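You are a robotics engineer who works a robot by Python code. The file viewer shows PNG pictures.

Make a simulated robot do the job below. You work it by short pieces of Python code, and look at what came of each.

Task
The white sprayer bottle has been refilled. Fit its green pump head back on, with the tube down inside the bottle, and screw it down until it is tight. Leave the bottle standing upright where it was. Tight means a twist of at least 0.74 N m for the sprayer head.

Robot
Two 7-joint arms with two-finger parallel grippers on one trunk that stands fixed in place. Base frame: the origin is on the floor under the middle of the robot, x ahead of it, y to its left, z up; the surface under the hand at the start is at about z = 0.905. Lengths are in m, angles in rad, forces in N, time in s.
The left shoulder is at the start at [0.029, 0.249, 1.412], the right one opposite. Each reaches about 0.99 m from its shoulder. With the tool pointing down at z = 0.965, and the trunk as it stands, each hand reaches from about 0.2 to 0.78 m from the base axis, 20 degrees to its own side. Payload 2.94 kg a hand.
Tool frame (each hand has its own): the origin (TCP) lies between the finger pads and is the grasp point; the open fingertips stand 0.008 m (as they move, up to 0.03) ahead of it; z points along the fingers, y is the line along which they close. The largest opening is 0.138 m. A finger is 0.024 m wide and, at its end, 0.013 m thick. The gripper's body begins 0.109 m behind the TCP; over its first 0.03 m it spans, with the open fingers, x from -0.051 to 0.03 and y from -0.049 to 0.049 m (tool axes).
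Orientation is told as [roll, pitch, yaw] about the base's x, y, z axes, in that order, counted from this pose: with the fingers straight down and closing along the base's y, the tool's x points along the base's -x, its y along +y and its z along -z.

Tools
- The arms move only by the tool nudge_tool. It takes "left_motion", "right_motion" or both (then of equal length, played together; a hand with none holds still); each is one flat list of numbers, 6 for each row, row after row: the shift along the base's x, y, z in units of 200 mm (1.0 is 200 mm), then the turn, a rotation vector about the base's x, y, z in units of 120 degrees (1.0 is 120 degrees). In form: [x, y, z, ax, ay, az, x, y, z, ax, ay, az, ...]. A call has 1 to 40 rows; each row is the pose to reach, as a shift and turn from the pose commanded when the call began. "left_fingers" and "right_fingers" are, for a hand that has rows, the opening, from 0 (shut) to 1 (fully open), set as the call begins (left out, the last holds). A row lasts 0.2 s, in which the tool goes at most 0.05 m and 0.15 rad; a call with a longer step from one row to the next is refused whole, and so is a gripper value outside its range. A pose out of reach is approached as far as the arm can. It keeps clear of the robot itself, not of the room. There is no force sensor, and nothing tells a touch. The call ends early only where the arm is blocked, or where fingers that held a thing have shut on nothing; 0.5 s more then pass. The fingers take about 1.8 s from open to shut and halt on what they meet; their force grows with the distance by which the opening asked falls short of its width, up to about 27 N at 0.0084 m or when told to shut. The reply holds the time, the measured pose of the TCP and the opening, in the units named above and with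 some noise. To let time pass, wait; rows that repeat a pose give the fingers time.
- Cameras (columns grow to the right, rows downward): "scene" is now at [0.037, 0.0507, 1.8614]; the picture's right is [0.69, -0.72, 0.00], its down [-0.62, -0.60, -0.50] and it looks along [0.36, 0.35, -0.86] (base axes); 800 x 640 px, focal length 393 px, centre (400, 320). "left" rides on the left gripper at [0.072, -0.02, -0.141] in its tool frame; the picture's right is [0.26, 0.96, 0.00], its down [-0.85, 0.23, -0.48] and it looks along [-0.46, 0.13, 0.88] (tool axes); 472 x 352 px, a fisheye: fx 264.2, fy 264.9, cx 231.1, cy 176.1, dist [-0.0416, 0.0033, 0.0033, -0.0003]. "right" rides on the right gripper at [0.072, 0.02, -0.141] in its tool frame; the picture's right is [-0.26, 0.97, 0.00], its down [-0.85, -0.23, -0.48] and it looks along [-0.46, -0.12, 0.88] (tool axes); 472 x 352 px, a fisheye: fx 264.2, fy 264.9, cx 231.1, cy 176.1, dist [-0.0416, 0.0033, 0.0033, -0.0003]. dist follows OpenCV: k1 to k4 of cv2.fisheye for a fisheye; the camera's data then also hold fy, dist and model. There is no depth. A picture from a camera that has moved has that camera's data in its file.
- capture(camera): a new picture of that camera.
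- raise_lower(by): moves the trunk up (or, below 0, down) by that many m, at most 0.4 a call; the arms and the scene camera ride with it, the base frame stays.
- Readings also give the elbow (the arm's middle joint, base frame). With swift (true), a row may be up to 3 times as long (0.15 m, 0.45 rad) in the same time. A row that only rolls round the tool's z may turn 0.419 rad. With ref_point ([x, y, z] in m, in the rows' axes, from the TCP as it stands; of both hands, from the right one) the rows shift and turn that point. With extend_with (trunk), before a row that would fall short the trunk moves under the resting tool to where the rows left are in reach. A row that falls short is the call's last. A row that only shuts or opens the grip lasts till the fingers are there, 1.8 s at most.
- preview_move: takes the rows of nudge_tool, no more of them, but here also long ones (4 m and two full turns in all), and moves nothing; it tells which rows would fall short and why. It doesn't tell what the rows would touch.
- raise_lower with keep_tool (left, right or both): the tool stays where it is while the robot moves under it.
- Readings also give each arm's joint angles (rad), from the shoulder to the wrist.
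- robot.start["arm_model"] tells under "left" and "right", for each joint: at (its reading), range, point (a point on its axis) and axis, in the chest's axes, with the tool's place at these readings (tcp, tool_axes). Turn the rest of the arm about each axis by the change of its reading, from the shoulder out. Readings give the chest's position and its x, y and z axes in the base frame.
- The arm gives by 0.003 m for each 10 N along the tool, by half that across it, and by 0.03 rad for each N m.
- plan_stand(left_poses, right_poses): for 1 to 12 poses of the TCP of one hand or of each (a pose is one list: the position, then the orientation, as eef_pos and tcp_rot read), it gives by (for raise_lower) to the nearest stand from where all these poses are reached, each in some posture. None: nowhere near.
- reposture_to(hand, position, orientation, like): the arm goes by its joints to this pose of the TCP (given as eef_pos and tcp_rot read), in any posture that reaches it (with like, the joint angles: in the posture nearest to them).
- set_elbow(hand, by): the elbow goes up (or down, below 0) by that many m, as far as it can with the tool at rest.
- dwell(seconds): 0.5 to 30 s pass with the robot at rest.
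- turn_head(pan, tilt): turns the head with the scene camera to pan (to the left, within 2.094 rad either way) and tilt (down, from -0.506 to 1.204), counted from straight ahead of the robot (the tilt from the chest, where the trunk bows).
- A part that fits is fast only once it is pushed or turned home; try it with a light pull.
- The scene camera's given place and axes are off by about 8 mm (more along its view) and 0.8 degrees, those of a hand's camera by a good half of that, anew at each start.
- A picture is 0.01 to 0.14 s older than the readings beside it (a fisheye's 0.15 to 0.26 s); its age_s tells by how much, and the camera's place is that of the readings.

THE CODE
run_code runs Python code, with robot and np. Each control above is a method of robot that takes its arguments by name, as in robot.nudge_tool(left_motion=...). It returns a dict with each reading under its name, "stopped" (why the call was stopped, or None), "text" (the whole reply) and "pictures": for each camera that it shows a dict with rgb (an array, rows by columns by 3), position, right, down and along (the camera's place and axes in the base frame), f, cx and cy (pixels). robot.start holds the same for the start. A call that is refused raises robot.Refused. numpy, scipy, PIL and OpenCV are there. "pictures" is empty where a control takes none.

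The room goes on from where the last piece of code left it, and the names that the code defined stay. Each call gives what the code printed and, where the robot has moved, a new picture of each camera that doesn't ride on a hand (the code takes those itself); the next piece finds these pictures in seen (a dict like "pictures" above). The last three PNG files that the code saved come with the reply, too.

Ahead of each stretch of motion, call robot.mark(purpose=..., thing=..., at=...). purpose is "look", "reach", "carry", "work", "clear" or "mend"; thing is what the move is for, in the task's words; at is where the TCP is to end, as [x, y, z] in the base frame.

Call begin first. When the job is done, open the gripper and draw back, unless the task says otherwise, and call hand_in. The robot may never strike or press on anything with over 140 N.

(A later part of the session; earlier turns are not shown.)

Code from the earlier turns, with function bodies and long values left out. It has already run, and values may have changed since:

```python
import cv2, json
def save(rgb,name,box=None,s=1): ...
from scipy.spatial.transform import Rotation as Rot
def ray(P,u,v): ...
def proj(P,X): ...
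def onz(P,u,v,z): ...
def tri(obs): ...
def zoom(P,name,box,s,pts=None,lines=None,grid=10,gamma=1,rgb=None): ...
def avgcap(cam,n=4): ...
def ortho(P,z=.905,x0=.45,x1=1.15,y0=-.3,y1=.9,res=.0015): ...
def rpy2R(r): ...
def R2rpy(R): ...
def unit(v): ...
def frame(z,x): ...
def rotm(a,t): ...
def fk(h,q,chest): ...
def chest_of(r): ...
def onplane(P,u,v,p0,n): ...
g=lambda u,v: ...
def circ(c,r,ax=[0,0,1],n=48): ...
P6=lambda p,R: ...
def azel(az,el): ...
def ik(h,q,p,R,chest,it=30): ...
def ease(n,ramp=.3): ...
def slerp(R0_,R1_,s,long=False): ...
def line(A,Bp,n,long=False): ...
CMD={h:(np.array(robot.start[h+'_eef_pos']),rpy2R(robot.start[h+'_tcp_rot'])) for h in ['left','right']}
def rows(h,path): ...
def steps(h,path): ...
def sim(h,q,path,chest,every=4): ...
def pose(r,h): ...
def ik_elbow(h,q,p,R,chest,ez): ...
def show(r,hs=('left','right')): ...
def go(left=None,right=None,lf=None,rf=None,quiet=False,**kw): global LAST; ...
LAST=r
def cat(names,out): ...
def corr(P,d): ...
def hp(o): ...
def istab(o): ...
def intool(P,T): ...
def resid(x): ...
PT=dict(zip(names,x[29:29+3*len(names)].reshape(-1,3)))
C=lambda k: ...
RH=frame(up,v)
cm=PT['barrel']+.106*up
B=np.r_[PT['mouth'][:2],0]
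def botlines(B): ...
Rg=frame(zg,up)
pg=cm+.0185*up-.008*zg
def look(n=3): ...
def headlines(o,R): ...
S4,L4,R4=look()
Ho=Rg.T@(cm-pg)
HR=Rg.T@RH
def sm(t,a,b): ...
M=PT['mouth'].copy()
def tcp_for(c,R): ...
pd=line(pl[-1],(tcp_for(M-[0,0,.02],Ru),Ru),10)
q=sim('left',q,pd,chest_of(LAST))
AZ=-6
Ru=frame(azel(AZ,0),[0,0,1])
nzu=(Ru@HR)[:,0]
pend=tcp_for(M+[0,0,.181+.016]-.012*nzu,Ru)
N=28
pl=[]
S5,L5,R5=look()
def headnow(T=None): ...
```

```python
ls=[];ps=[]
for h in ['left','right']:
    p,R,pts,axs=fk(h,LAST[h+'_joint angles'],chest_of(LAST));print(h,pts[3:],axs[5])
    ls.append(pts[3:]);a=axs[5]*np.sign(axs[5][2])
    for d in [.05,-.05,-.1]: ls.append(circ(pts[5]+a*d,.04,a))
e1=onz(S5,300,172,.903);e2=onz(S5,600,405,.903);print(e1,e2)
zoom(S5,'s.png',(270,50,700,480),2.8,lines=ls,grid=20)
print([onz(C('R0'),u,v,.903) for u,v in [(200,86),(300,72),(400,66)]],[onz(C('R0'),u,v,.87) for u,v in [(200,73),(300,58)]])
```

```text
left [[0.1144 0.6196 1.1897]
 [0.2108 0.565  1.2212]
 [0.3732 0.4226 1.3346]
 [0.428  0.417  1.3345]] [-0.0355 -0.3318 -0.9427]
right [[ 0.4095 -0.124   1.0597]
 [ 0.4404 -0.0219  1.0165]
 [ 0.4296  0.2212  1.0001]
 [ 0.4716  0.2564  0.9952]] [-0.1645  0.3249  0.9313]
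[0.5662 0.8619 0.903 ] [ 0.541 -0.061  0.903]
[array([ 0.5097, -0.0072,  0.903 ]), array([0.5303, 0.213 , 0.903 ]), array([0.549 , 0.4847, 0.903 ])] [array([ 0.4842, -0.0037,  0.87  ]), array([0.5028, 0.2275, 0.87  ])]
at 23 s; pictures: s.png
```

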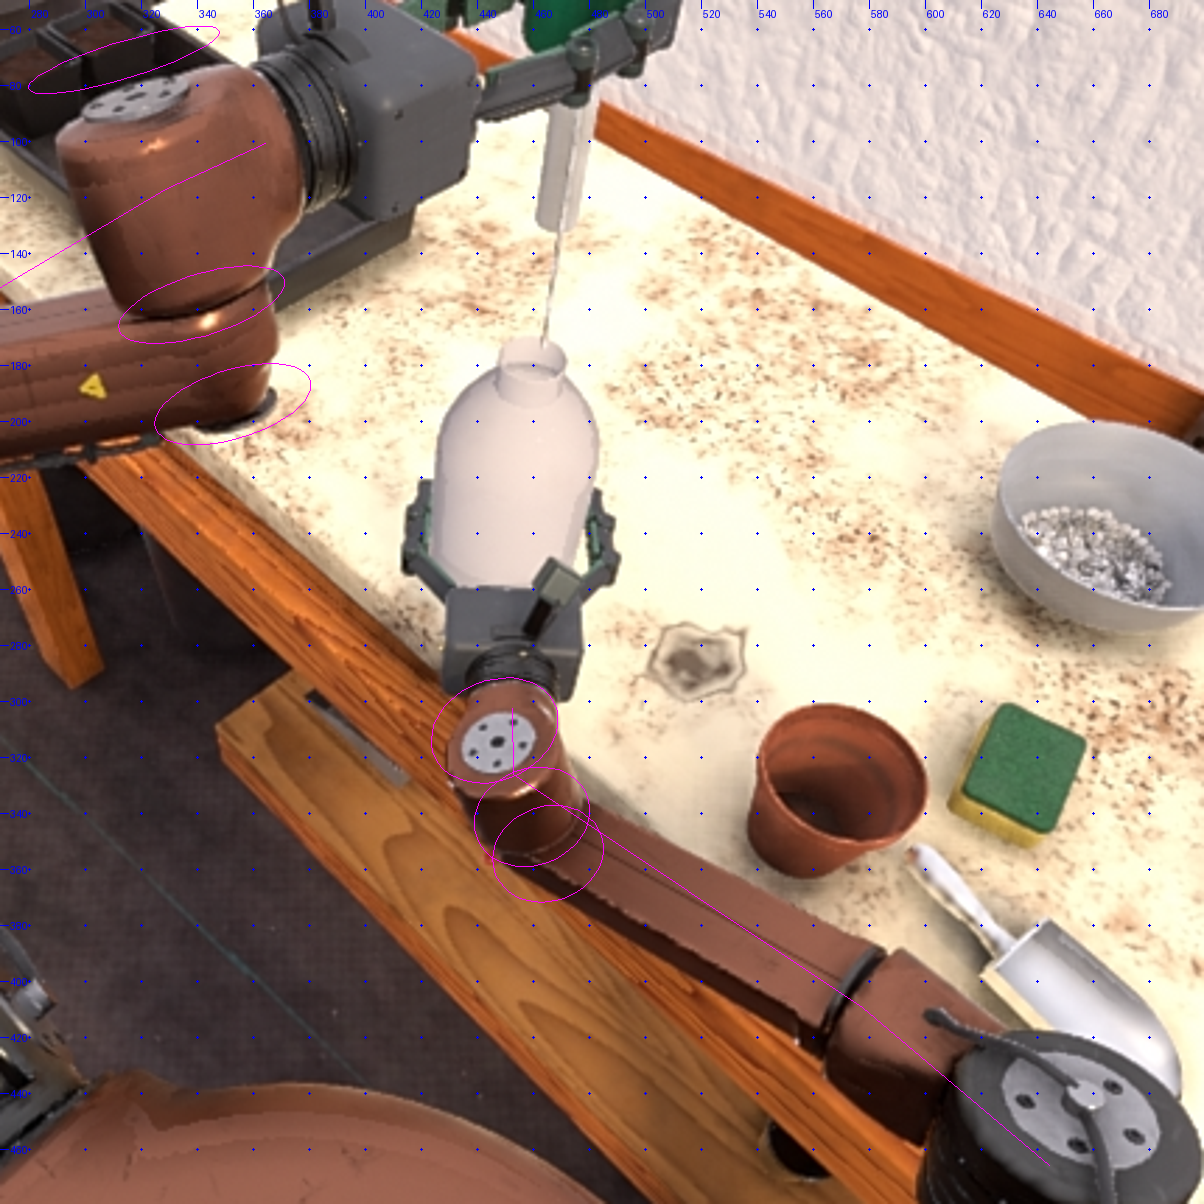

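```python
T5=pose(LAST,'left');CMD5=CMD['left']
print([intool(avgcap('left',1),T5)[k] for k in ['position','right','down','along']])
cor=-.002*Ru[:,2]
A=CMD['left'][0];E=tcp_for(M+[0,0,.106+.006]-.001*nzu+cor,Ru)
pl=[]
for s_ in ease(10):
    p=A.copy();p[2]+=(E[2]-A[2])*s_;p[:2]+=(E-A)[:2]*sm(s_,.35,1);pl.append((p,Ru))
r=go(left=pl)
S6,L6,R6=look();T6=pose(LAST,'left')
print([intool(avgcap('left',1),T6)[k] for k in ['position','right','down','along']])
zoom(L6,'t1.png',(150,240,250,330),8,lines=headlines(*headnow())+botlines(B),gamma=1.3);zoom(L6,'t2.png',(150,240,250,330),8,gamma=1.6);cat(['t1.png','t2.png'],'l.png')
zoom(S6,'t1.png',(435,145,490,205),13,lines=botlines(B)+headlines(*headnow()),gamma=1.3);zoom(S6,'t2.png',(435,145,490,205),13,gamma=2,grid=5);cat(['t1.png','t2.png'],'s.png')
```

```text
[array([ 0.0738, -0.0207, -0.1409]), array([ 0.2599,  0.9656, -0.0015]), array([-0.8495,  0.2279, -0.4759]), array([-0.4591,  0.125 ,  0.8795])]
left [0.6199 0.3899 1.2489] err [-0.      0.0003  0.0021] [-0.0028  0.0026  0.0033] open 0.0649 q [0.147, 1.412, 0.101, 2.344, 0.239, -0.735, -1.899] elb [0.1049, 0.6157, 1.1136]
right [0.6259 0.3862 0.9775] err [-0.0005  0.0003  0.0022] [-0.0029  0.0009 -0.0005] open 0.1192 q [1.419, -0.002, -1.602, 1.234, -0.394, -0.887, -1.21] elb [0.4091, -0.1261, 1.0628]
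t 25.8 stopped None chest [0.0328, 0.0005, 1.1698] [0.9958, -0.0001, -0.0915]
[array([ 0.0717, -0.0192, -0.1415]), array([ 0.2605,  0.9655, -0.0022]), array([-0.849 ,  0.2279, -0.4768]), array([-0.4598,  0.1261,  0.879 ])]
at 26 s; pictures: scene, l.png, s.png
```

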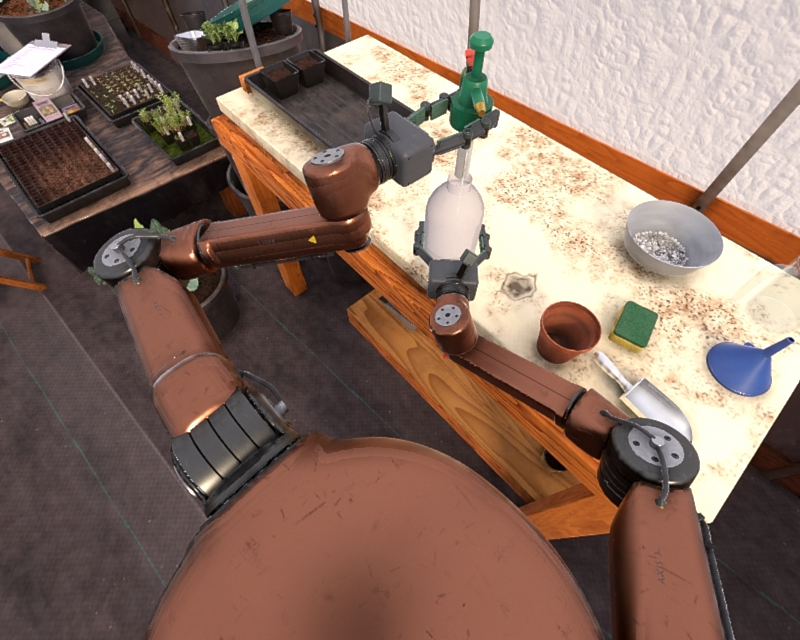

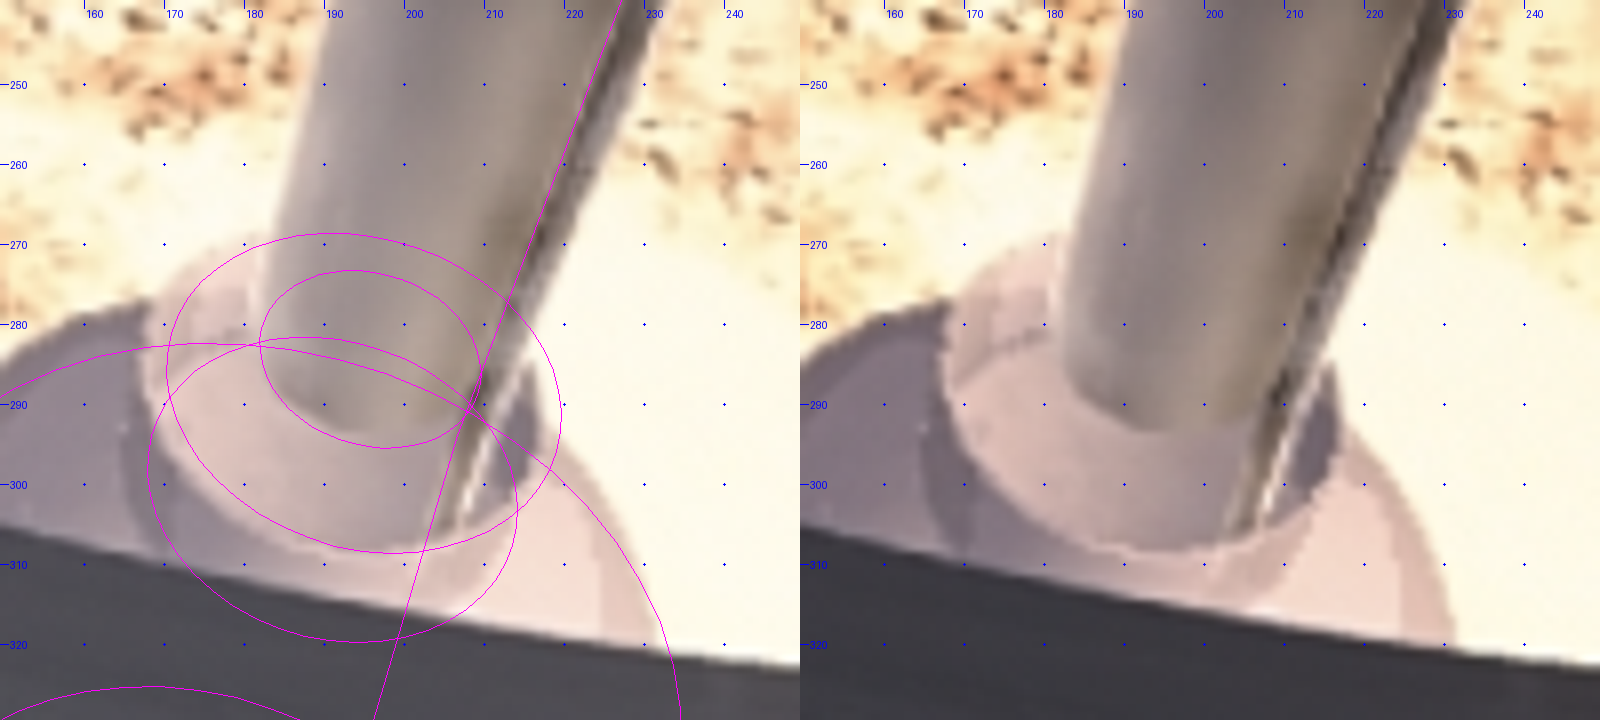

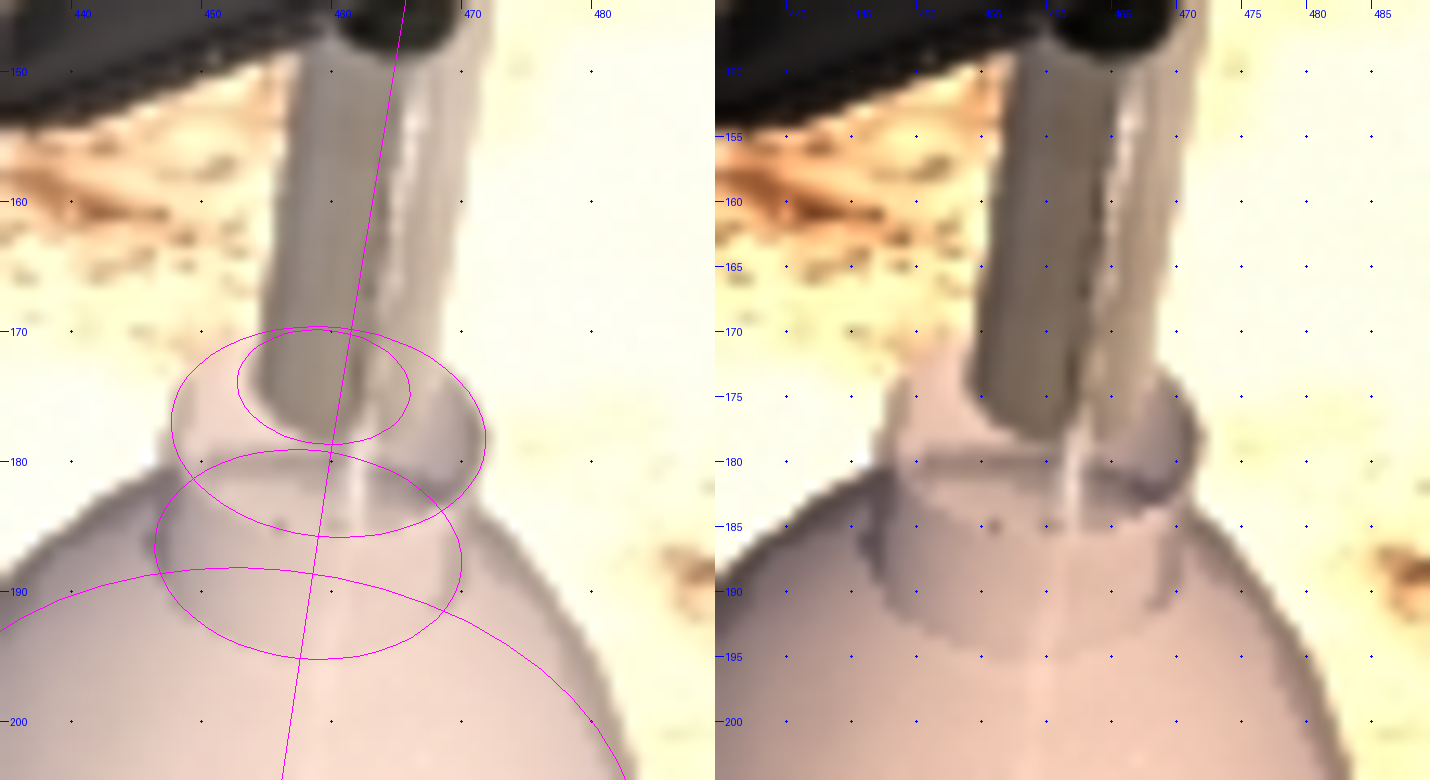

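```python
b=tri([(L6,196,282.3),(S6,460.7,174.2)]);m=tri([(L6,192,288.3),(S6,459.7,177.7)]);print(b,m,b[0]-m[0])
for P,ub,um in [(L6,(196,282.3),(192,288.3)),(S6,(460.7,174.2),(459.7,177.7))]:
    print(onz(P,*ub,M[2]+.008)-onz(P,*um,M[2]),onz(P,*um,M[2]))
zoom(L6,'l.png',(160,0,400,240),4.5,lines=headlines(*headnow()),gamma=.8)
zoom(S6,'s.png',(435,20,510,150),9,lines=headlines(*headnow()),gamma=.8)
```

```text
(array([0.6305, 0.3883, 1.1227]), [0.00014178030778411722, 0.00014178030778393727]) (array([0.6309, 0.39  , 1.1129]), [0.0008340573195725913, 0.0008340573195726752]) [-0.0003 -0.0017  0.0098]
[ 0.0017 -0.0023  0.008 ] [0.6275 0.3909 1.1163]
[ 0.0006 -0.0006  0.008 ] [0.6285 0.3878 1.1163]
at 26 s; pictures: l.png, s.png
```

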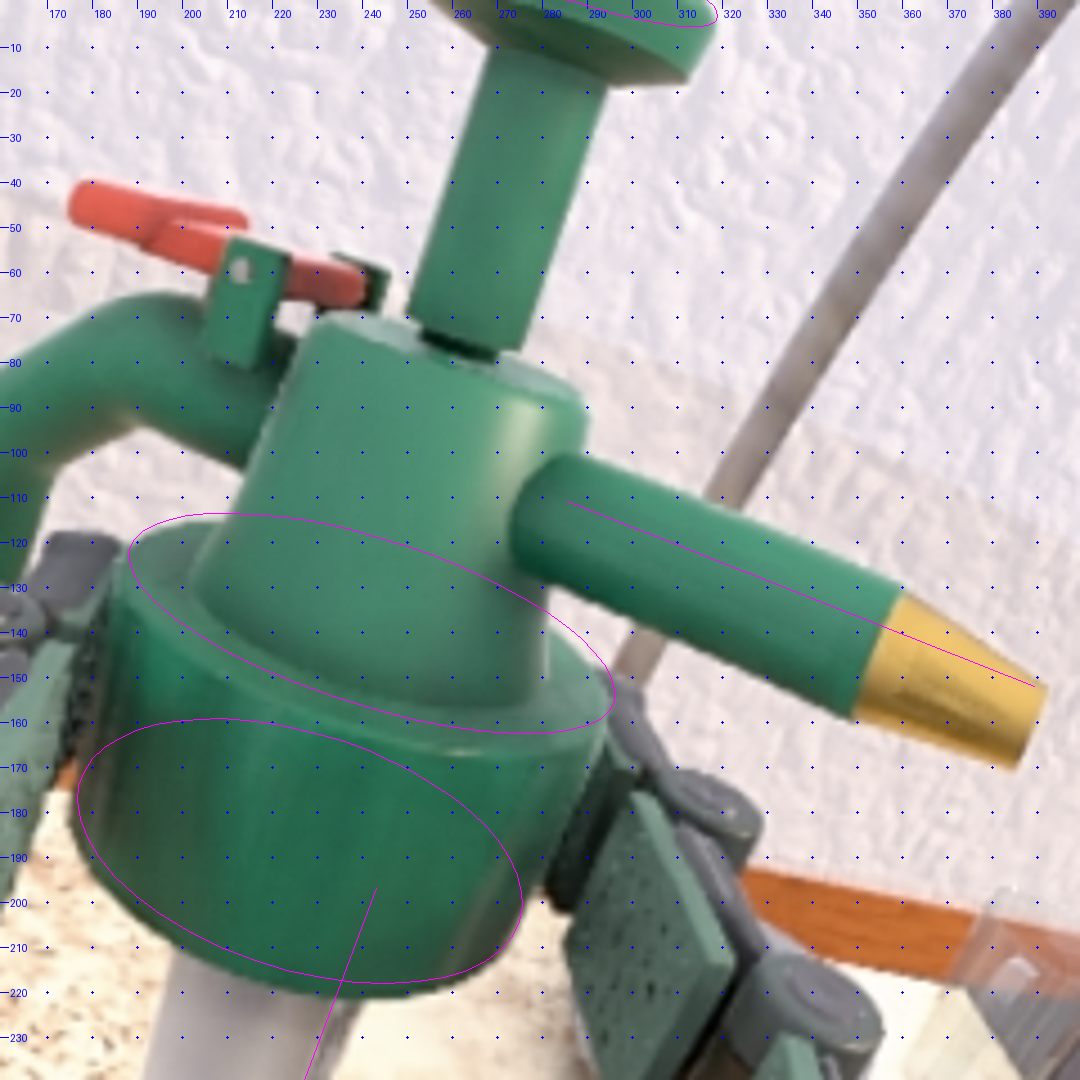

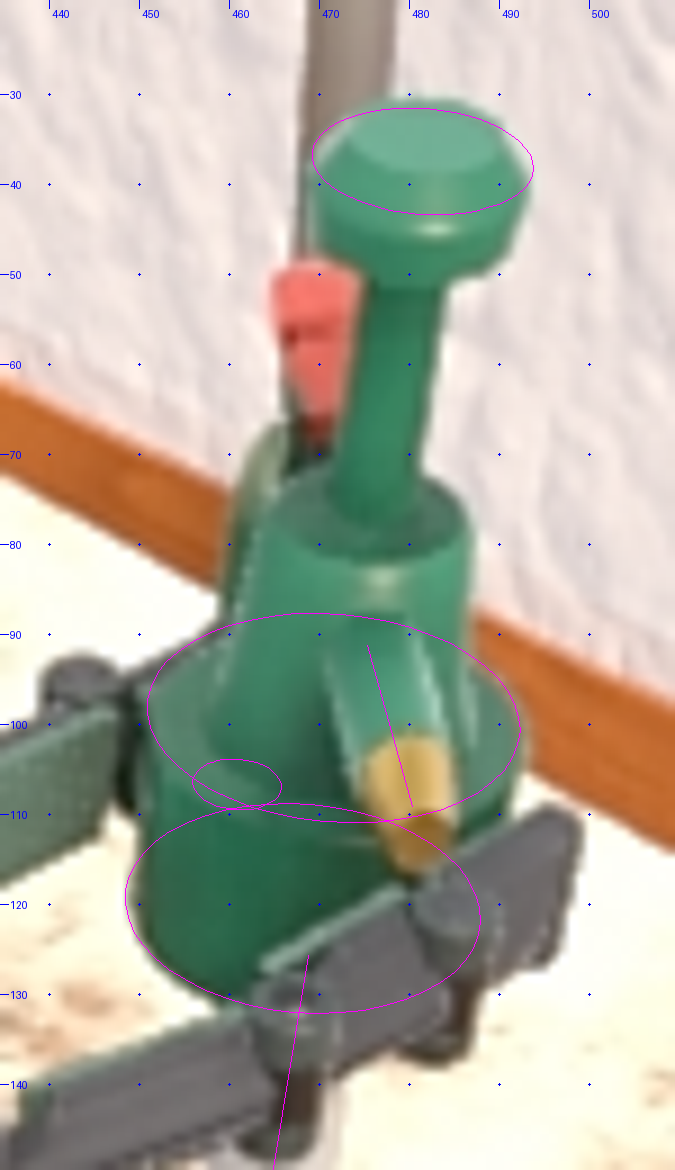

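```python
Ru2=frame(azel(AZ,.5),[0,0,1])
print((Ru2@HR)[:,2])
M2=M+[-.0007,.0008,0]
A=CMD['left'][0];E=tcp_for(M2-[0,0,.007],Ru2)
pl=[]
for s_ in ease(14,.4):
    p=A.copy();p[2]+=(E[2]-A[2])*s_;p[:2]+=(E-A)[:2]*sm(s_,0,.5);pl.append((p,slerp(Ru,Ru2,sm(s_,0,.5))))
r=go(left=pl)
S7,L7,R7=look();T7=pose(LAST,'left')
zoom(L7,'l.png',(0,0,472,352),2.6,grid=20,lines=headlines(*headnow())+botlines(B))
zoom(S7,'s.png',(405,90,525,240),7,gamma=1.2)
def shift(P,Q,box):
    g=lambda X:cv2.cvtColor(np.asarray(X['rgb']).astype(np.float32),cv2.COLOR_RGB2GRAY)
    a,b=g(P),g(Q);x0,y0,x1,y1=box;m=min(20,x0,y0,a.shape[1]-x1,a.shape[0]-y1)
    c=cv2.matchTemplate(b[y0-m:y1+m,x0-m:x1+m],a[y0:y1,x0:x1],cv2.TM_CCOEFF_NORMED);i,j=np.unravel_index(c.argmax(),c.shape)
    if min(i,j)==0 or max(i,j)==2*m:return np.array([j-m,i-m,-c.max()])
    sp=lambda l,c0,r_:(l-r_)/(2*(l-2*c0+r_))
    return np.array([j-m+sp(*c[i,j-1:j+2]),i-m+sp(*c[i-1:i+2,j]),c.max()]).round(2)
print('head in hand',shift(L6,L7,(340,125,395,175)),shift(L6,L7,(172,35,250,85)),'right bg',shift(R6,R7,(350,75,440,115)))
```

```text
[ 0.0087 -0.0009  1.    ]
left [0.6207 0.3903 1.1303] err [0.     0.0009 0.0024] [ 0.0032 -0.0009  0.0041] open 0.0649 q [0.047, 1.127, -0.04, 2.299, -0.059, -0.635, -1.976] elb [0.0805, 0.5865, 1.0054]
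right [0.6259 0.3862 0.9775] err [-0.0005  0.0003  0.0022] [-0.0029  0.0009 -0.0005] open 0.1192 q [1.417, -0.003, -1.604, 1.23, -0.396, -0.885, -1.206] elb [0.4096, -0.1211, 1.062]
t 28.9 stopped None chest [0.0321, -0.0004, 1.1713] [0.9959, 0.0, -0.0906]
head in hand [-0.07 -0.14  0.96] [-0.01 -0.04  0.99] right bg [-0.    0.01  1.  ]
at 29 s; pictures: scene, l.png, s.png
```

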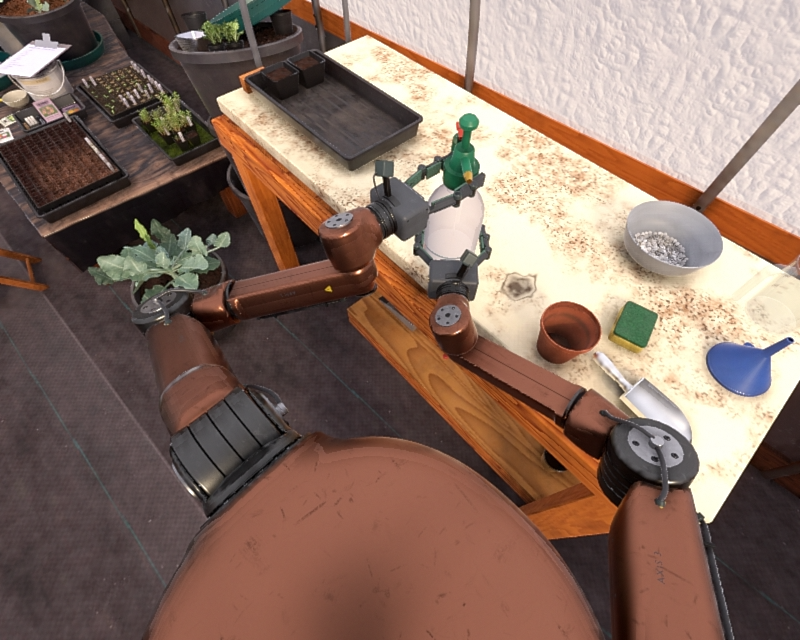

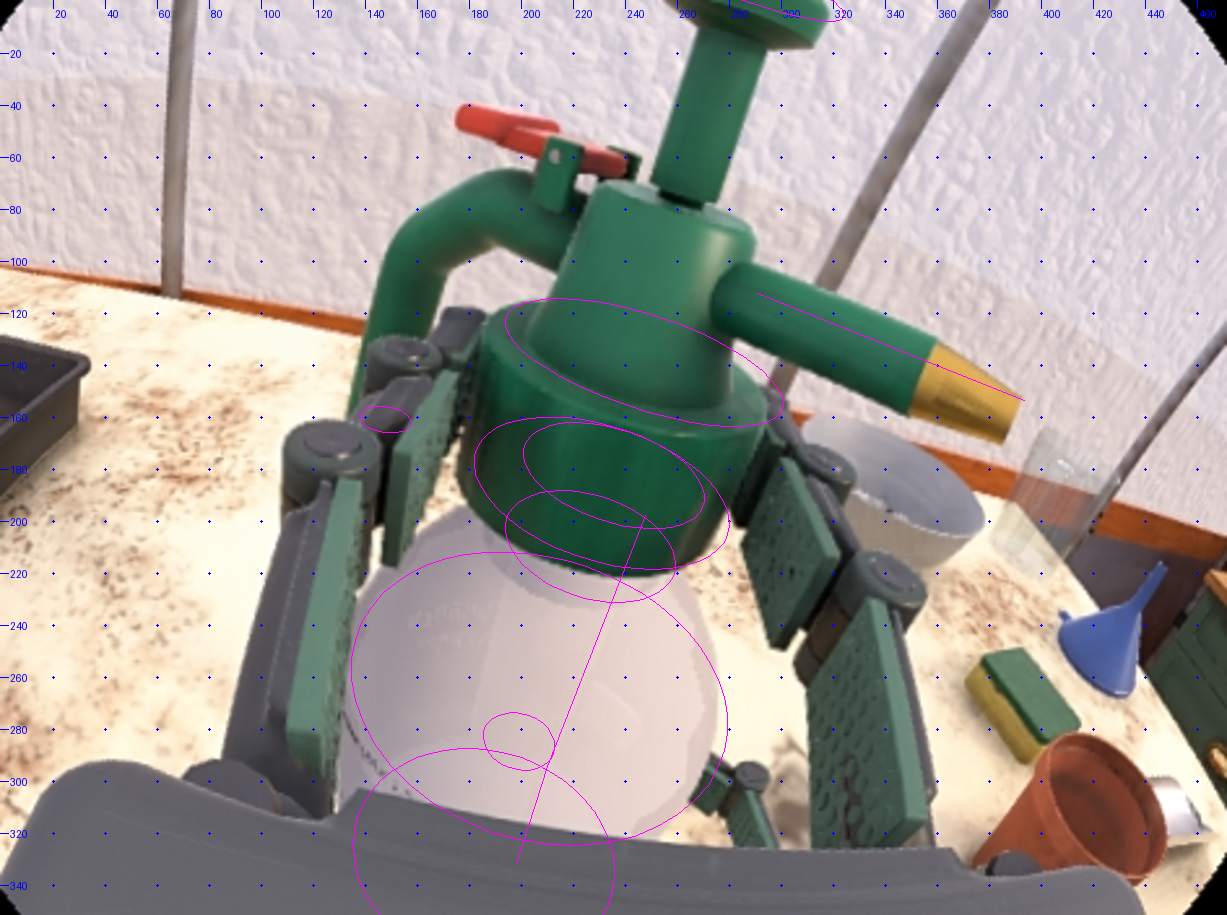

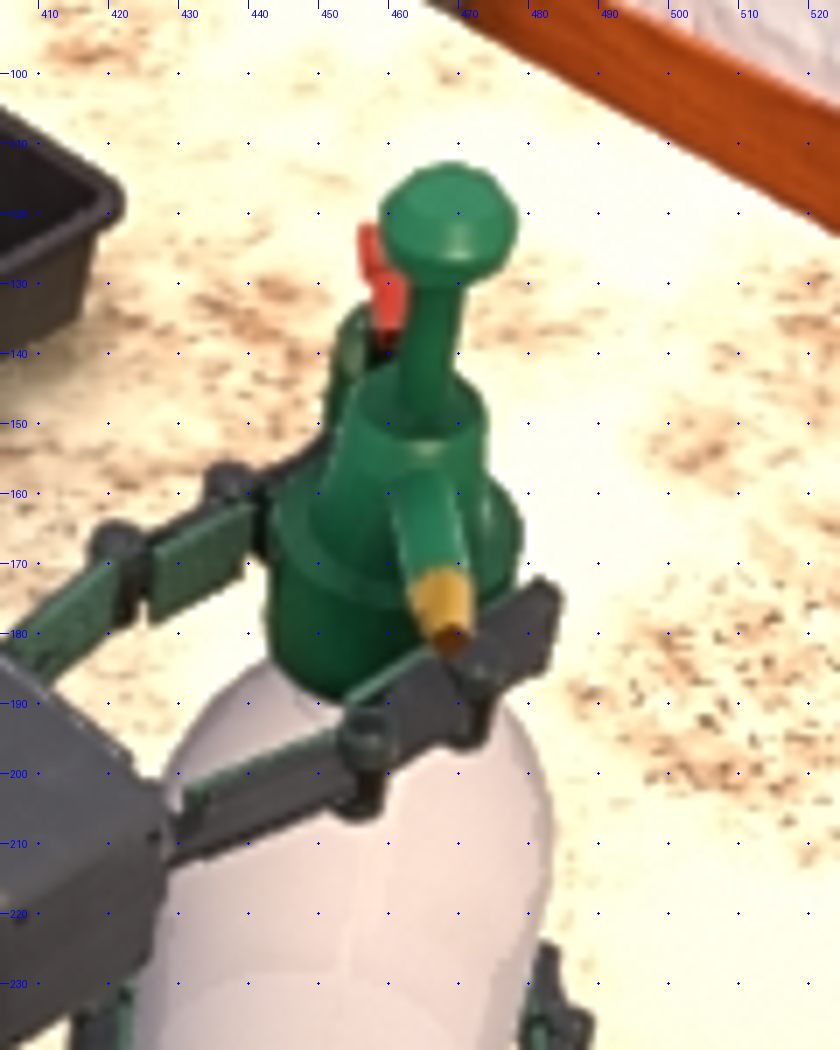

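```python
def dz(h,d,n=3): return line(CMD[h],(CMD[h][0]+np.array([0,0,d]),CMD[h][1]),n)
r=go(left=dz('left',-.006))
S8,L8,R8=look()
def rep(Sa,Sb,La,Lb,Ra,Rb):
    print('knob',shift(Sa,Sb,(461,113,477,150)),'table',shift(Sa,Sb,(500,130,560,200)),'head in hand',shift(La,Lb,(340,125,395,175)),shift(La,Lb,(172,35,250,85)),'left bg',shift(La,Lb,(30,25,120,110)),'right bg',shift(Ra,Rb,(350,75,440,115)))
rep(S7,S8,L7,L8,R7,R8)
print(proj(S8,[M+[0,0,.1],M+[0,0,.094]]))
zoom(L8,'l.png',(100,100,372,330),4,grid=20,gamma=1.3)
```

```text
left [0.6198 0.3908 1.1231] err [-0.0009  0.0014  0.0012] [0.0032 0.0002 0.0021] open 0.0649 q [0.044, 1.114, -0.047, 2.295, -0.075, -0.628, -1.979] elb [0.0777, 0.5856, 1.0007]
right [0.6259 0.3863 0.9775] err [-0.0005  0.0004  0.0022] [-0.0029  0.0009 -0.0005] open 0.1192 q [1.417, -0.003, -1.604, 1.23, -0.396, -0.883, -1.206] elb [0.4096, -0.1211, 1.062]
t 29.9 stopped None chest [0.0321, -0.0004, 1.1713] [0.9959, 0.0, -0.0905]
knob [-0.24  3.65  0.97] table [ 0.01 -0.02  1.  ] head in hand [ 0.13 -0.22  0.98] [ 0.05 -0.02  1.  ] left bg [ 0.11 -2.21  0.99] right bg [-0.  0.  1.]
[[467.931  129.2149]
 [467.3892 132.4971]]
at 30 s; pictures: scene, l.png
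```

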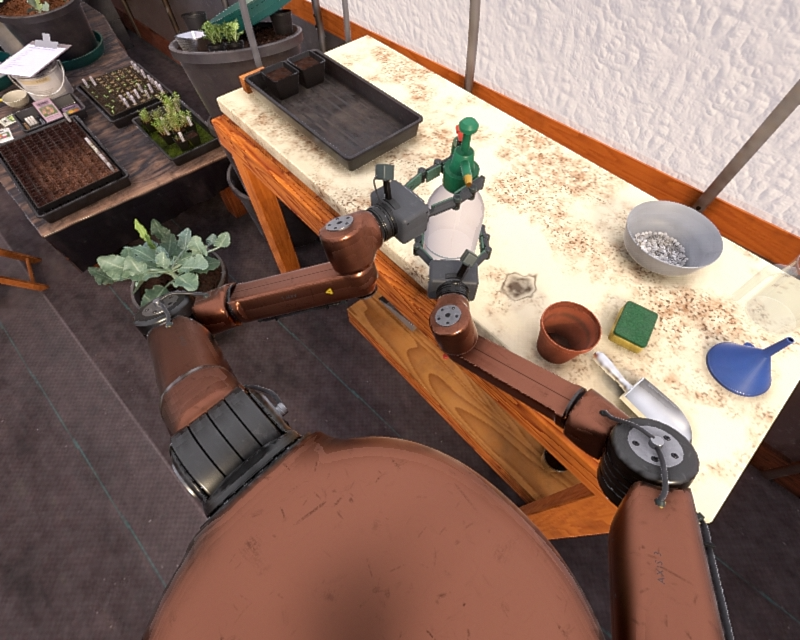

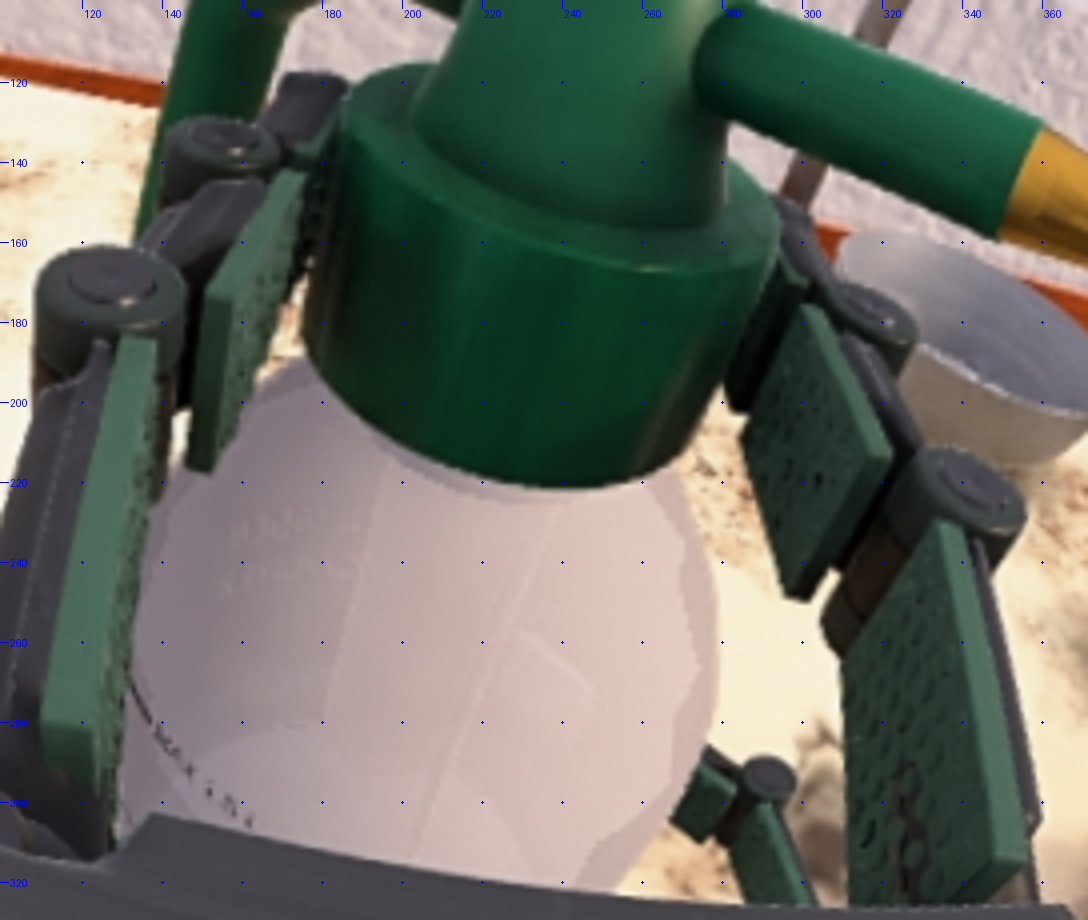

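```python
r=go(left=dz('left',-.004))
S9,L9,R9=look()
rep(S8,S9,L8,L9,R8,R9)
print('bottle in left',shift(L7,L8,(134,280,160,300)),shift(L8,L9,(134,275,160,300)))
zoom(L9,'l.png',(100,100,372,330),4,grid=20,gamma=1.3)
```

```text
left [0.6211 0.3898 1.1218] err [0.0004 0.0004 0.0039] [0.0009 0.001  0.0031] open 0.0649 q [0.044, 1.112, -0.051, 2.293, -0.077, -0.628, -1.977] elb [0.0771, 0.5836, 0.999]
right [0.626  0.3864 0.9775] err [-0.0004  0.0005  0.0022] [-0.0015 -0.0006 -0.0025] open 0.1192 q [1.415, -0.005, -1.604, 1.227, -0.4, -0.883, -1.204] elb [0.4067, -0.1232, 1.0619]
t 30.7 stopped None chest [0.0319, -0.0003, 1.1714] [0.9959, 0.0, -0.0903]
knob [0.06 0.99 1.  ] table [ 0.02 -0.    1.  ] head in hand [-0.02 -1.01  1.  ] [-0.2   0.22  0.99] left bg [ 0.13 -1.33  0.99] right bg [0.12 0.36 0.95]
bottle in left [ 0.19 -5.22  0.93] [-0.82 -3.31  0.89]
at 31 s; pictures: scene, l.png
```

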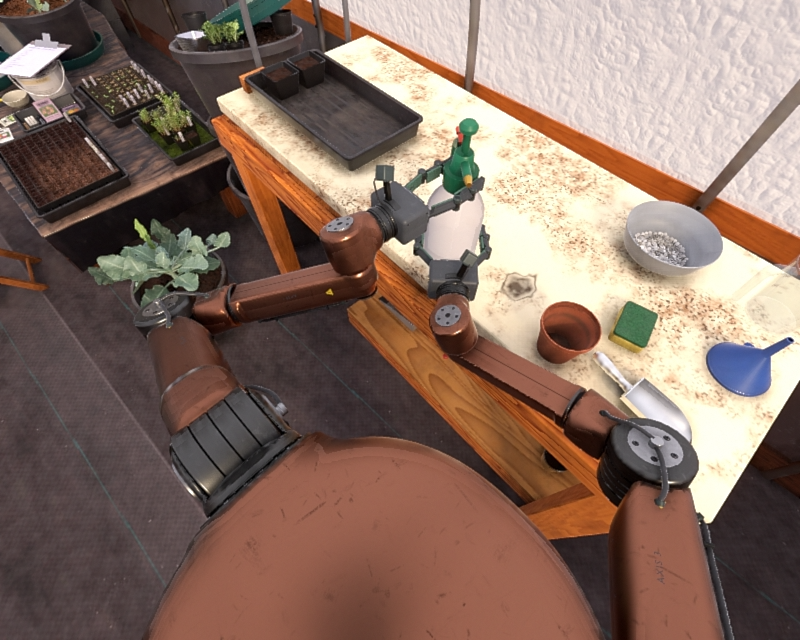

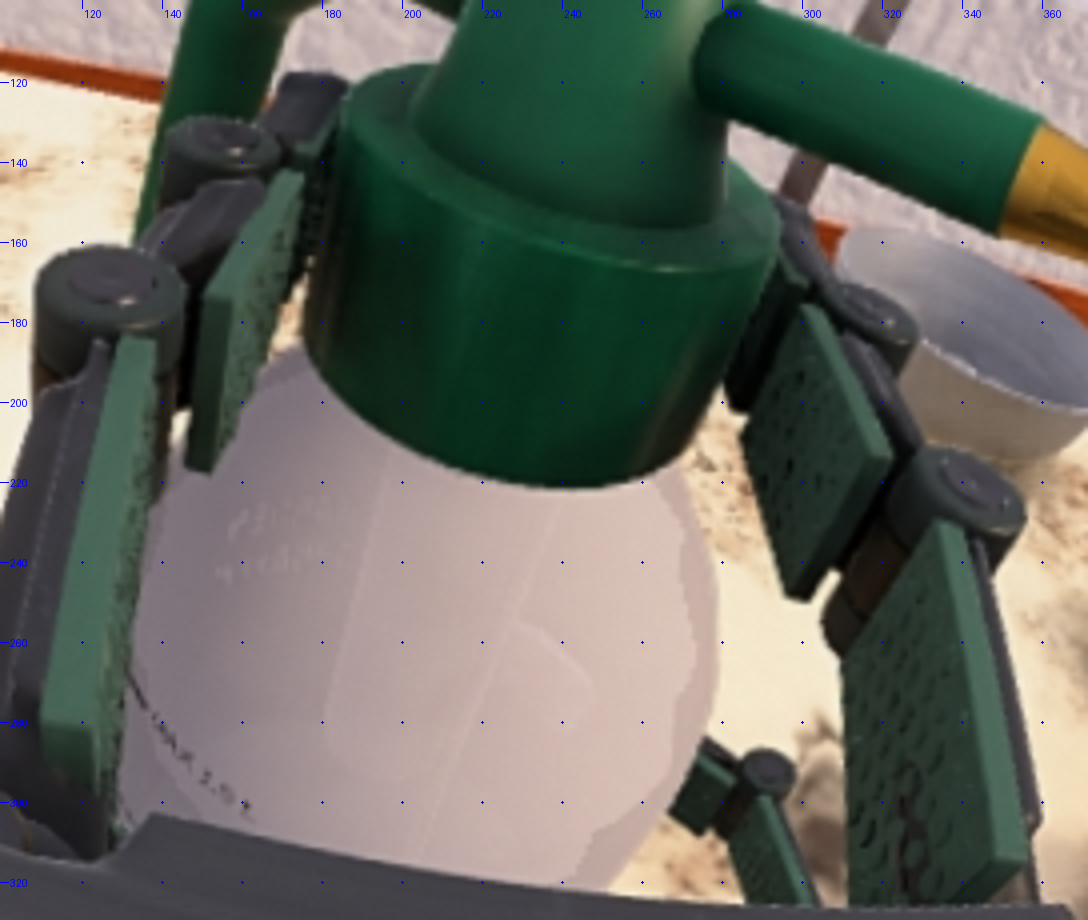

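```python
def seg(a,b,r,n=10): return [np.r_[np.array(a)+(np.array(b)-np.array(a))*t,r] for t in np.linspace(0,1,n)]
HS=np.array(seg([0,0,.04],[0,0,.06],.024)+seg([0,0,.07],[0,0,.12],.008)+[np.r_[.01*np.cos(t),.01*np.sin(t),.121,.009] for t in np.linspace(0,6.28,12)]
 +[np.r_[.028*np.cos(t),.028*np.sin(t),z,.005] for t in np.linspace(0,6.28,24) for z in (.005,.018,.032)]
 +seg([.02,0,.058],[.075,0,.064],.007)+seg([-.02,0,.058],[-.05,0,.057],.01)+seg([-.05,0,.057],[-.08,0,.033],.01)+seg([-.08,0,.033],[-.09,0,-.025],.01)+seg([-.02,0,.078],[-.07,0,.08],.006))
def gdist(p,R,op,sph):
    X=(sph[:,:3]-p)@R;X=np.c_[X[:,0],abs(X[:,1]),X[:,2]]
    def box(X,lo,hi): d=np.maximum(np.array(lo)-X,X-np.array(hi));return np.linalg.norm(np.maximum(d,0),axis=1)+np.minimum(d.max(1),0)
    tip=np.interp(op,[.06,.09,.11,.138],[.03,.027,.0225,.008]);h=op/2
    ds=[box(X,[-.014,h,tip-.085],[.014,h+.022,tip]),box(X,[-.051,-.05,-.18],[.03,.05,-.109])]
    for t in np.linspace(0,1,6):
        y=h+(.03-h)*t;z=tip-.085+(-.109-tip+.085)*t;ds.append(box(X,[-.014,y,z-.005],[.014,y+.02,z+.005]))
    return (np.min(ds,0)-sph[:,3]).min()
ZC=1.101
def headsph(nzaz,zc=ZC):
    Rz=Rot.from_euler('z',nzaz,degrees=True).as_matrix();return np.c_[HS[:,:3]@Rz.T+[M[0],M[1],zc],HS[:,3]]
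NZ=np.degrees(np.arctan2(nzu[1],nzu[0]));print(NZ)
def Rael(az,el,roll=0):
    return Rot.from_euler('z',az,degrees=True).as_matrix()@Rot.from_euler('y',el,degrees=True).as_matrix()@frame([1,0,0],[0,0,1])@Rot.from_euler('z',roll,degrees=True).as_matrix()
from scipy.interpolate import PchipInterpolator as PC
def resample(f,dp=.025,dr=.145,n=600):
    ts=np.linspace(0,1,n);P=[f(t) for t in ts]
    c=np.r_[0,np.cumsum([max(np.linalg.norm(a[0]-b[0])/dp,Rot.from_matrix(a[1]@b[1].T).magnitude()/dr) for a,b in zip(P,P[1:])])]
    N=int(np.ceil(c[-1]))+2;w=np.ones(N);w[[0,-1]]=.35;w[[1,-2]]=.7;s=np.cumsum(w)/w.sum()*c[-1]
    return [f(np.interp(x,c,ts)) for x in s]
z0=CMD['left'][0][2]
K=np.array([[0,.0075,z0,.5,0],[.1,.05,z0+.003,12,0],[.2,.10,z0+.03,30,-8],[.35,.115,1.20,45,-55],[.55,.08,1.25,62,-135],[.8,.025,1.245,80,-215],[1,0,1.215,90,-260]])
sp_=PC(K[:,0],K[:,1:]);d0=azel(AZ,0)
def f(t):
    b,z,el,ro=sp_(t);return np.r_[(M2-b*d0)[:2],z],Rael(AZ,el,ro)
pl=resample(f,.02);print(len(pl),steps('left',pl))
hs=headsph(NZ);print([round(gdist(p,R,.1,hs),3) for p,R in pl])
Rt=pl[-1][1];pd=line(pl[-1],(np.r_[M2[:2],ZC+.032],Rt),6);print([round(gdist(p,R,.1,hs),3) for p,R in pd],gdist(*pd[-1],.07,hs))
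q=sim('left',LAST['left_joint angles'],pl+pd,chest_of(LAST))
print(robot.preview_move(left_motion=rows('left',(pl+pd[-1:])[-40:]))['text'])
```

```text
-136.0
39 (np.float64(0.019571031046822437), 0.1419007441439429)
[np.float64(0.016), np.float64(0.017), np.float64(0.021), np.float64(0.021), np.float64(0.018), np.float64(0.016), np.float64(0.014), np.float64(0.019), np.float64(0.025), np.float64(0.031), np.float64(0.037), np.float64(0.042), np.float64(0.036), np.float64(0.031), np.float64(0.029), np.float64(0.029), np.float64(0.03), np.float64(0.03), np.float64(0.03), np.float64(0.03), np.float64(0.031), np.float64(0.031), np.float64(0.031), np.float64(0.033), np.float64(0.034), np.float64(0.037), np.float64(0.039), np.float64(0.039), np.float64(0.032), np.float64(0.026), np.float64(0.022), np.float64(0.019), np.float64(0.019), np.float64(0.019), np.float64(0.021), np.float64(0.023), np.float64(0.027), np.float64(0.029), np.float64(0.03)]
[np.float64(0.029), np.float64(0.025), np.float64(0.022), np.float64(0.016), np.float64(0.016), np.float64(0.011)] 0.0012198114594949858
left 0 [ 0.01  1.14 -0.04  2.31 -0.05 -0.63 -1.97] 0.0 [0.072 0.587 1.009]
left 4 [-0.44  1.53  0.54  2.5   0.62 -0.8  -1.97] 0.0085 [0.021 0.623 1.174]
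left 5 [-0.52  1.57  0.76  2.5   0.91 -0.89 -2.01] 0.0144 [0.018 0.621 1.199]
left 8 [-0.46  1.66  0.95  2.46  1.33 -1.1  -1.77] 0.0 [0.039 0.619 1.229]
left 12 [-0.4   1.77  1.03  2.33  1.59 -1.24 -1.29] 0.0 [0.062 0.611 1.266]
left 16 [-0.39  1.92  1.05  2.16  1.77 -1.32 -0.81] 0.0 [0.087 0.593 1.312]
left 20 [-0.4   2.07  1.05  1.98  1.91 -1.37 -0.33] 0.0 [0.113 0.568 1.355]
left 24 [-0.43  2.21  1.01  1.8   2.03 -1.41  0.13] 0.0 [0.141 0.537 1.39 ]
left 28 [-0.49  2.38  0.96  1.59  2.17 -1.45  0.57] 0.0 [0.177 0.496 1.42 ]
left 32 [-0.56  2.56  0.9   1.35  2.31 -1.53  0.99] 0.0002 [0.218 0.448 1.437]
left 33 [-0.64  2.56  0.99  1.3   2.28 -1.58  1.13] 0.006 [0.23  0.45  1.427]
left 34 [-0.72  2.56  1.09  1.26  2.23 -1.64  1.28] 0.0108 [0.242 0.452 1.415]
left 35 [-0.81  2.56  1.2   1.21  2.18 -1.7   1.43] 0.0172 [0.254 0.455 1.402]
left 36 [-0.9   2.56  1.32  1.17  2.13 -1.75  1.57] 0.0258 [0.264 0.458 1.389]
left 37 [-0.97  2.56  1.41  1.15  2.08 -1.79  1.68] 0.0322 [0.271 0.461 1.377]
left 38 [-1.01  2.56  1.48  1.14  2.04 -1.82  1.74] 0.035 [0.275 0.463 1.37 ]
left 39 [-1.05  2.56  1.53  1.16  2.02 -1.82  1.75] 0.0287 [0.278 0.465 1.364]
left 40 [-1.08  2.56  1.55  1.2   2.   -1.8   1.77] 0.0176 [0.281 0.467 1.357]
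left 41 [-1.11  2.56  1.55  1.25  2.   -1.76  1.78] 0.0078 [0.284 0.468 1.351]
left 44 [-1.14  2.54  1.5   1.33  2.   -1.67  1.81] 0.0 [0.283 0.475 1.343]
left hand would fall short: row 37, 38, 39 (row 37: joint 2 at its end (1 is at the shoulder); short by 0.004 m and 0.052 rad; another posture of the arm reaches the last pose; with extend_with the robot looks for a place from which the rows are in reach)
at 31 s; pictures: scene
```

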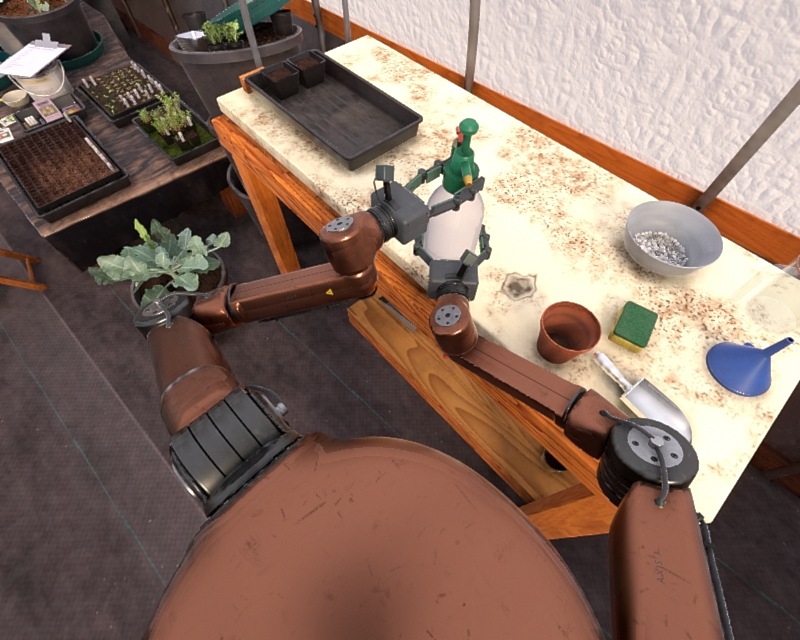

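```python
rcam=R9['position']-.012*R9['along'];obs=np.array([np.r_[rcam,.027]]);print(rcam)
def mk(K):
    K=np.array(K,float);sp_=PC(K[:,0],K[:,1:])
    def f(t):
        b,z,az,el,ro=sp_(t);return np.r_[(M2-b*azel(az,0))[:2],z],Rael(az,el,ro)
    return f
cands={'a':[[0,.0075,z0,AZ,.5,0],[.2,.03,z0+.002,4,14,0],[.45,.045,z0+.015,22,34,0],[.75,.03,1.175,34,64,0],[1,0,1.232,40,90,-10]],
'b':[[0,.0075,z0,AZ,.5,0],[.2,.015,z0+.002,6,12,0],[.45,.025,z0+.012,26,30,0],[.75,.02,1.165,36,62,0],[1,0,1.232,42,90,-10]]}
for k,K in cands.items():
    pl=resample(mk(K),.015,.13);print(k,len(pl),steps('left',pl))
    print(np.round([gdist(p,R,.11,hs) for p,R in pl],3));print(np.round([gdist(p,R,.11,obs) for p,R in pl],3))
    q=sim('left',LAST['left_joint angles'],pl,chest_of(LAST),3)
    ro=[(pl[-1][0],Rot.from_euler('z',a,degrees=True).as_matrix()@pl[-1][1]) for a in np.linspace(20,200,10)]
    print(np.round([gdist(p,R,.11,hs) for p,R in ro],3))
    pv=robot.preview_move(left_motion=rows('left',pl+ro));print(pv['text'],pv.keys())
```

```text
[0.5286 0.2759 1.0658]
a 17 (np.float64(0.014487172444468293), 0.1255452505280405)
[0.021 0.021 0.018 0.015 0.014 0.015 0.019 0.023 0.024 0.026 0.029 0.03  0.032 0.034 0.034 0.035 0.035]
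[0.034 0.034 0.036 0.04  0.046 0.054 0.064 0.076 0.088 0.099 0.109 0.119 0.133 0.148 0.163 0.174 0.178]
left 0 [ 0.04  1.14 -0.06  2.32 -0.06 -0.68 -1.97] 0.0 [0.079 0.587 1.009]
left 3 [ 0.27  1.37 -0.19  2.49  0.25 -1.23 -1.85] 0.0 [0.13  0.609 1.095]
left 4 [ 0.45  1.38 -0.3   2.5   0.38 -1.43 -1.8 ] 0.0076 [0.164 0.604 1.113]
left 5 [ 0.64  1.35 -0.38  2.5   0.51 -1.63 -1.77] 0.0054 [0.201 0.593 1.122]
left 6 [ 0.8   1.31 -0.43  2.48  0.66 -1.79 -1.74] 0.0 [0.235 0.58  1.13 ]
left 9 [ 1.16  1.27 -0.52  2.22  1.16 -2.   -1.65] 0.0 [0.29  0.55  1.187]
left 12 [ 1.52  1.3  -0.78  1.82  1.57 -2.   -1.64] 0.0001 [0.306 0.528 1.267]
left 15 [ 1.83  1.25 -1.12  1.41  1.83 -2.   -1.65] 0.0007 [0.317 0.494 1.329]
left 16 [ 1.87  1.24 -1.17  1.35  1.87 -2.   -1.66] 0.0005 [0.318 0.488 1.337]
[0.035 0.034 0.024 0.022 0.023 0.031 0.035 0.035 0.035 0.035]
every row is in reach dict_keys(['stopped', 'text', 'every row is in reach', 'pictures'])
b 18 (np.float64(0.014153243488138555), 0.12265644035144277)
[0.021 0.021 0.017 0.014 0.013 0.015 0.02  0.021 0.021 0.021 0.022 0.025 0.03  0.031 0.034 0.034 0.035 0.035]
[0.035 0.036 0.037 0.032 0.03  0.034 0.046 0.063 0.082 0.103 0.113 0.119 0.128 0.14  0.153 0.166 0.173 0.176]
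left 0 [ 0.05  1.13 -0.07  2.31 -0.07 -0.69 -1.97] 0.0 [0.083 0.585 1.005]
left 3 [ 0.34  1.26 -0.26  2.44  0.15 -1.27 -1.88] 0.0 [0.151 0.596 1.062]
left 6 [ 0.77  1.17 -0.46  2.42  0.43 -1.86 -1.8 ] 0.0 [0.256 0.559 1.086]
left 9 [ 1.11  1.24 -0.54  2.23  1.   -2.   -1.64] 0.0001 [0.294 0.547 1.169]
left 12 [ 1.43  1.28 -0.72  1.9   1.46 -2.   -1.61] 0.0001 [0.307 0.532 1.245]
left 15 [ 1.75  1.27 -1.03  1.5   1.77 -2.   -1.61] 0.0006 [0.316 0.503 1.313]
left 17 [ 1.87  1.24 -1.17  1.35  1.87 -2.   -1.63] 0.0004 [0.318 0.488 1.337]
[0.035 0.033 0.024 0.022 0.023 0.032 0.035 0.035 0.035 0.035]
every row is in reach dict_keys(['stopped', 'text', 'every row is in reach', 'pictures'])
at 31 s; pictures: scene
```

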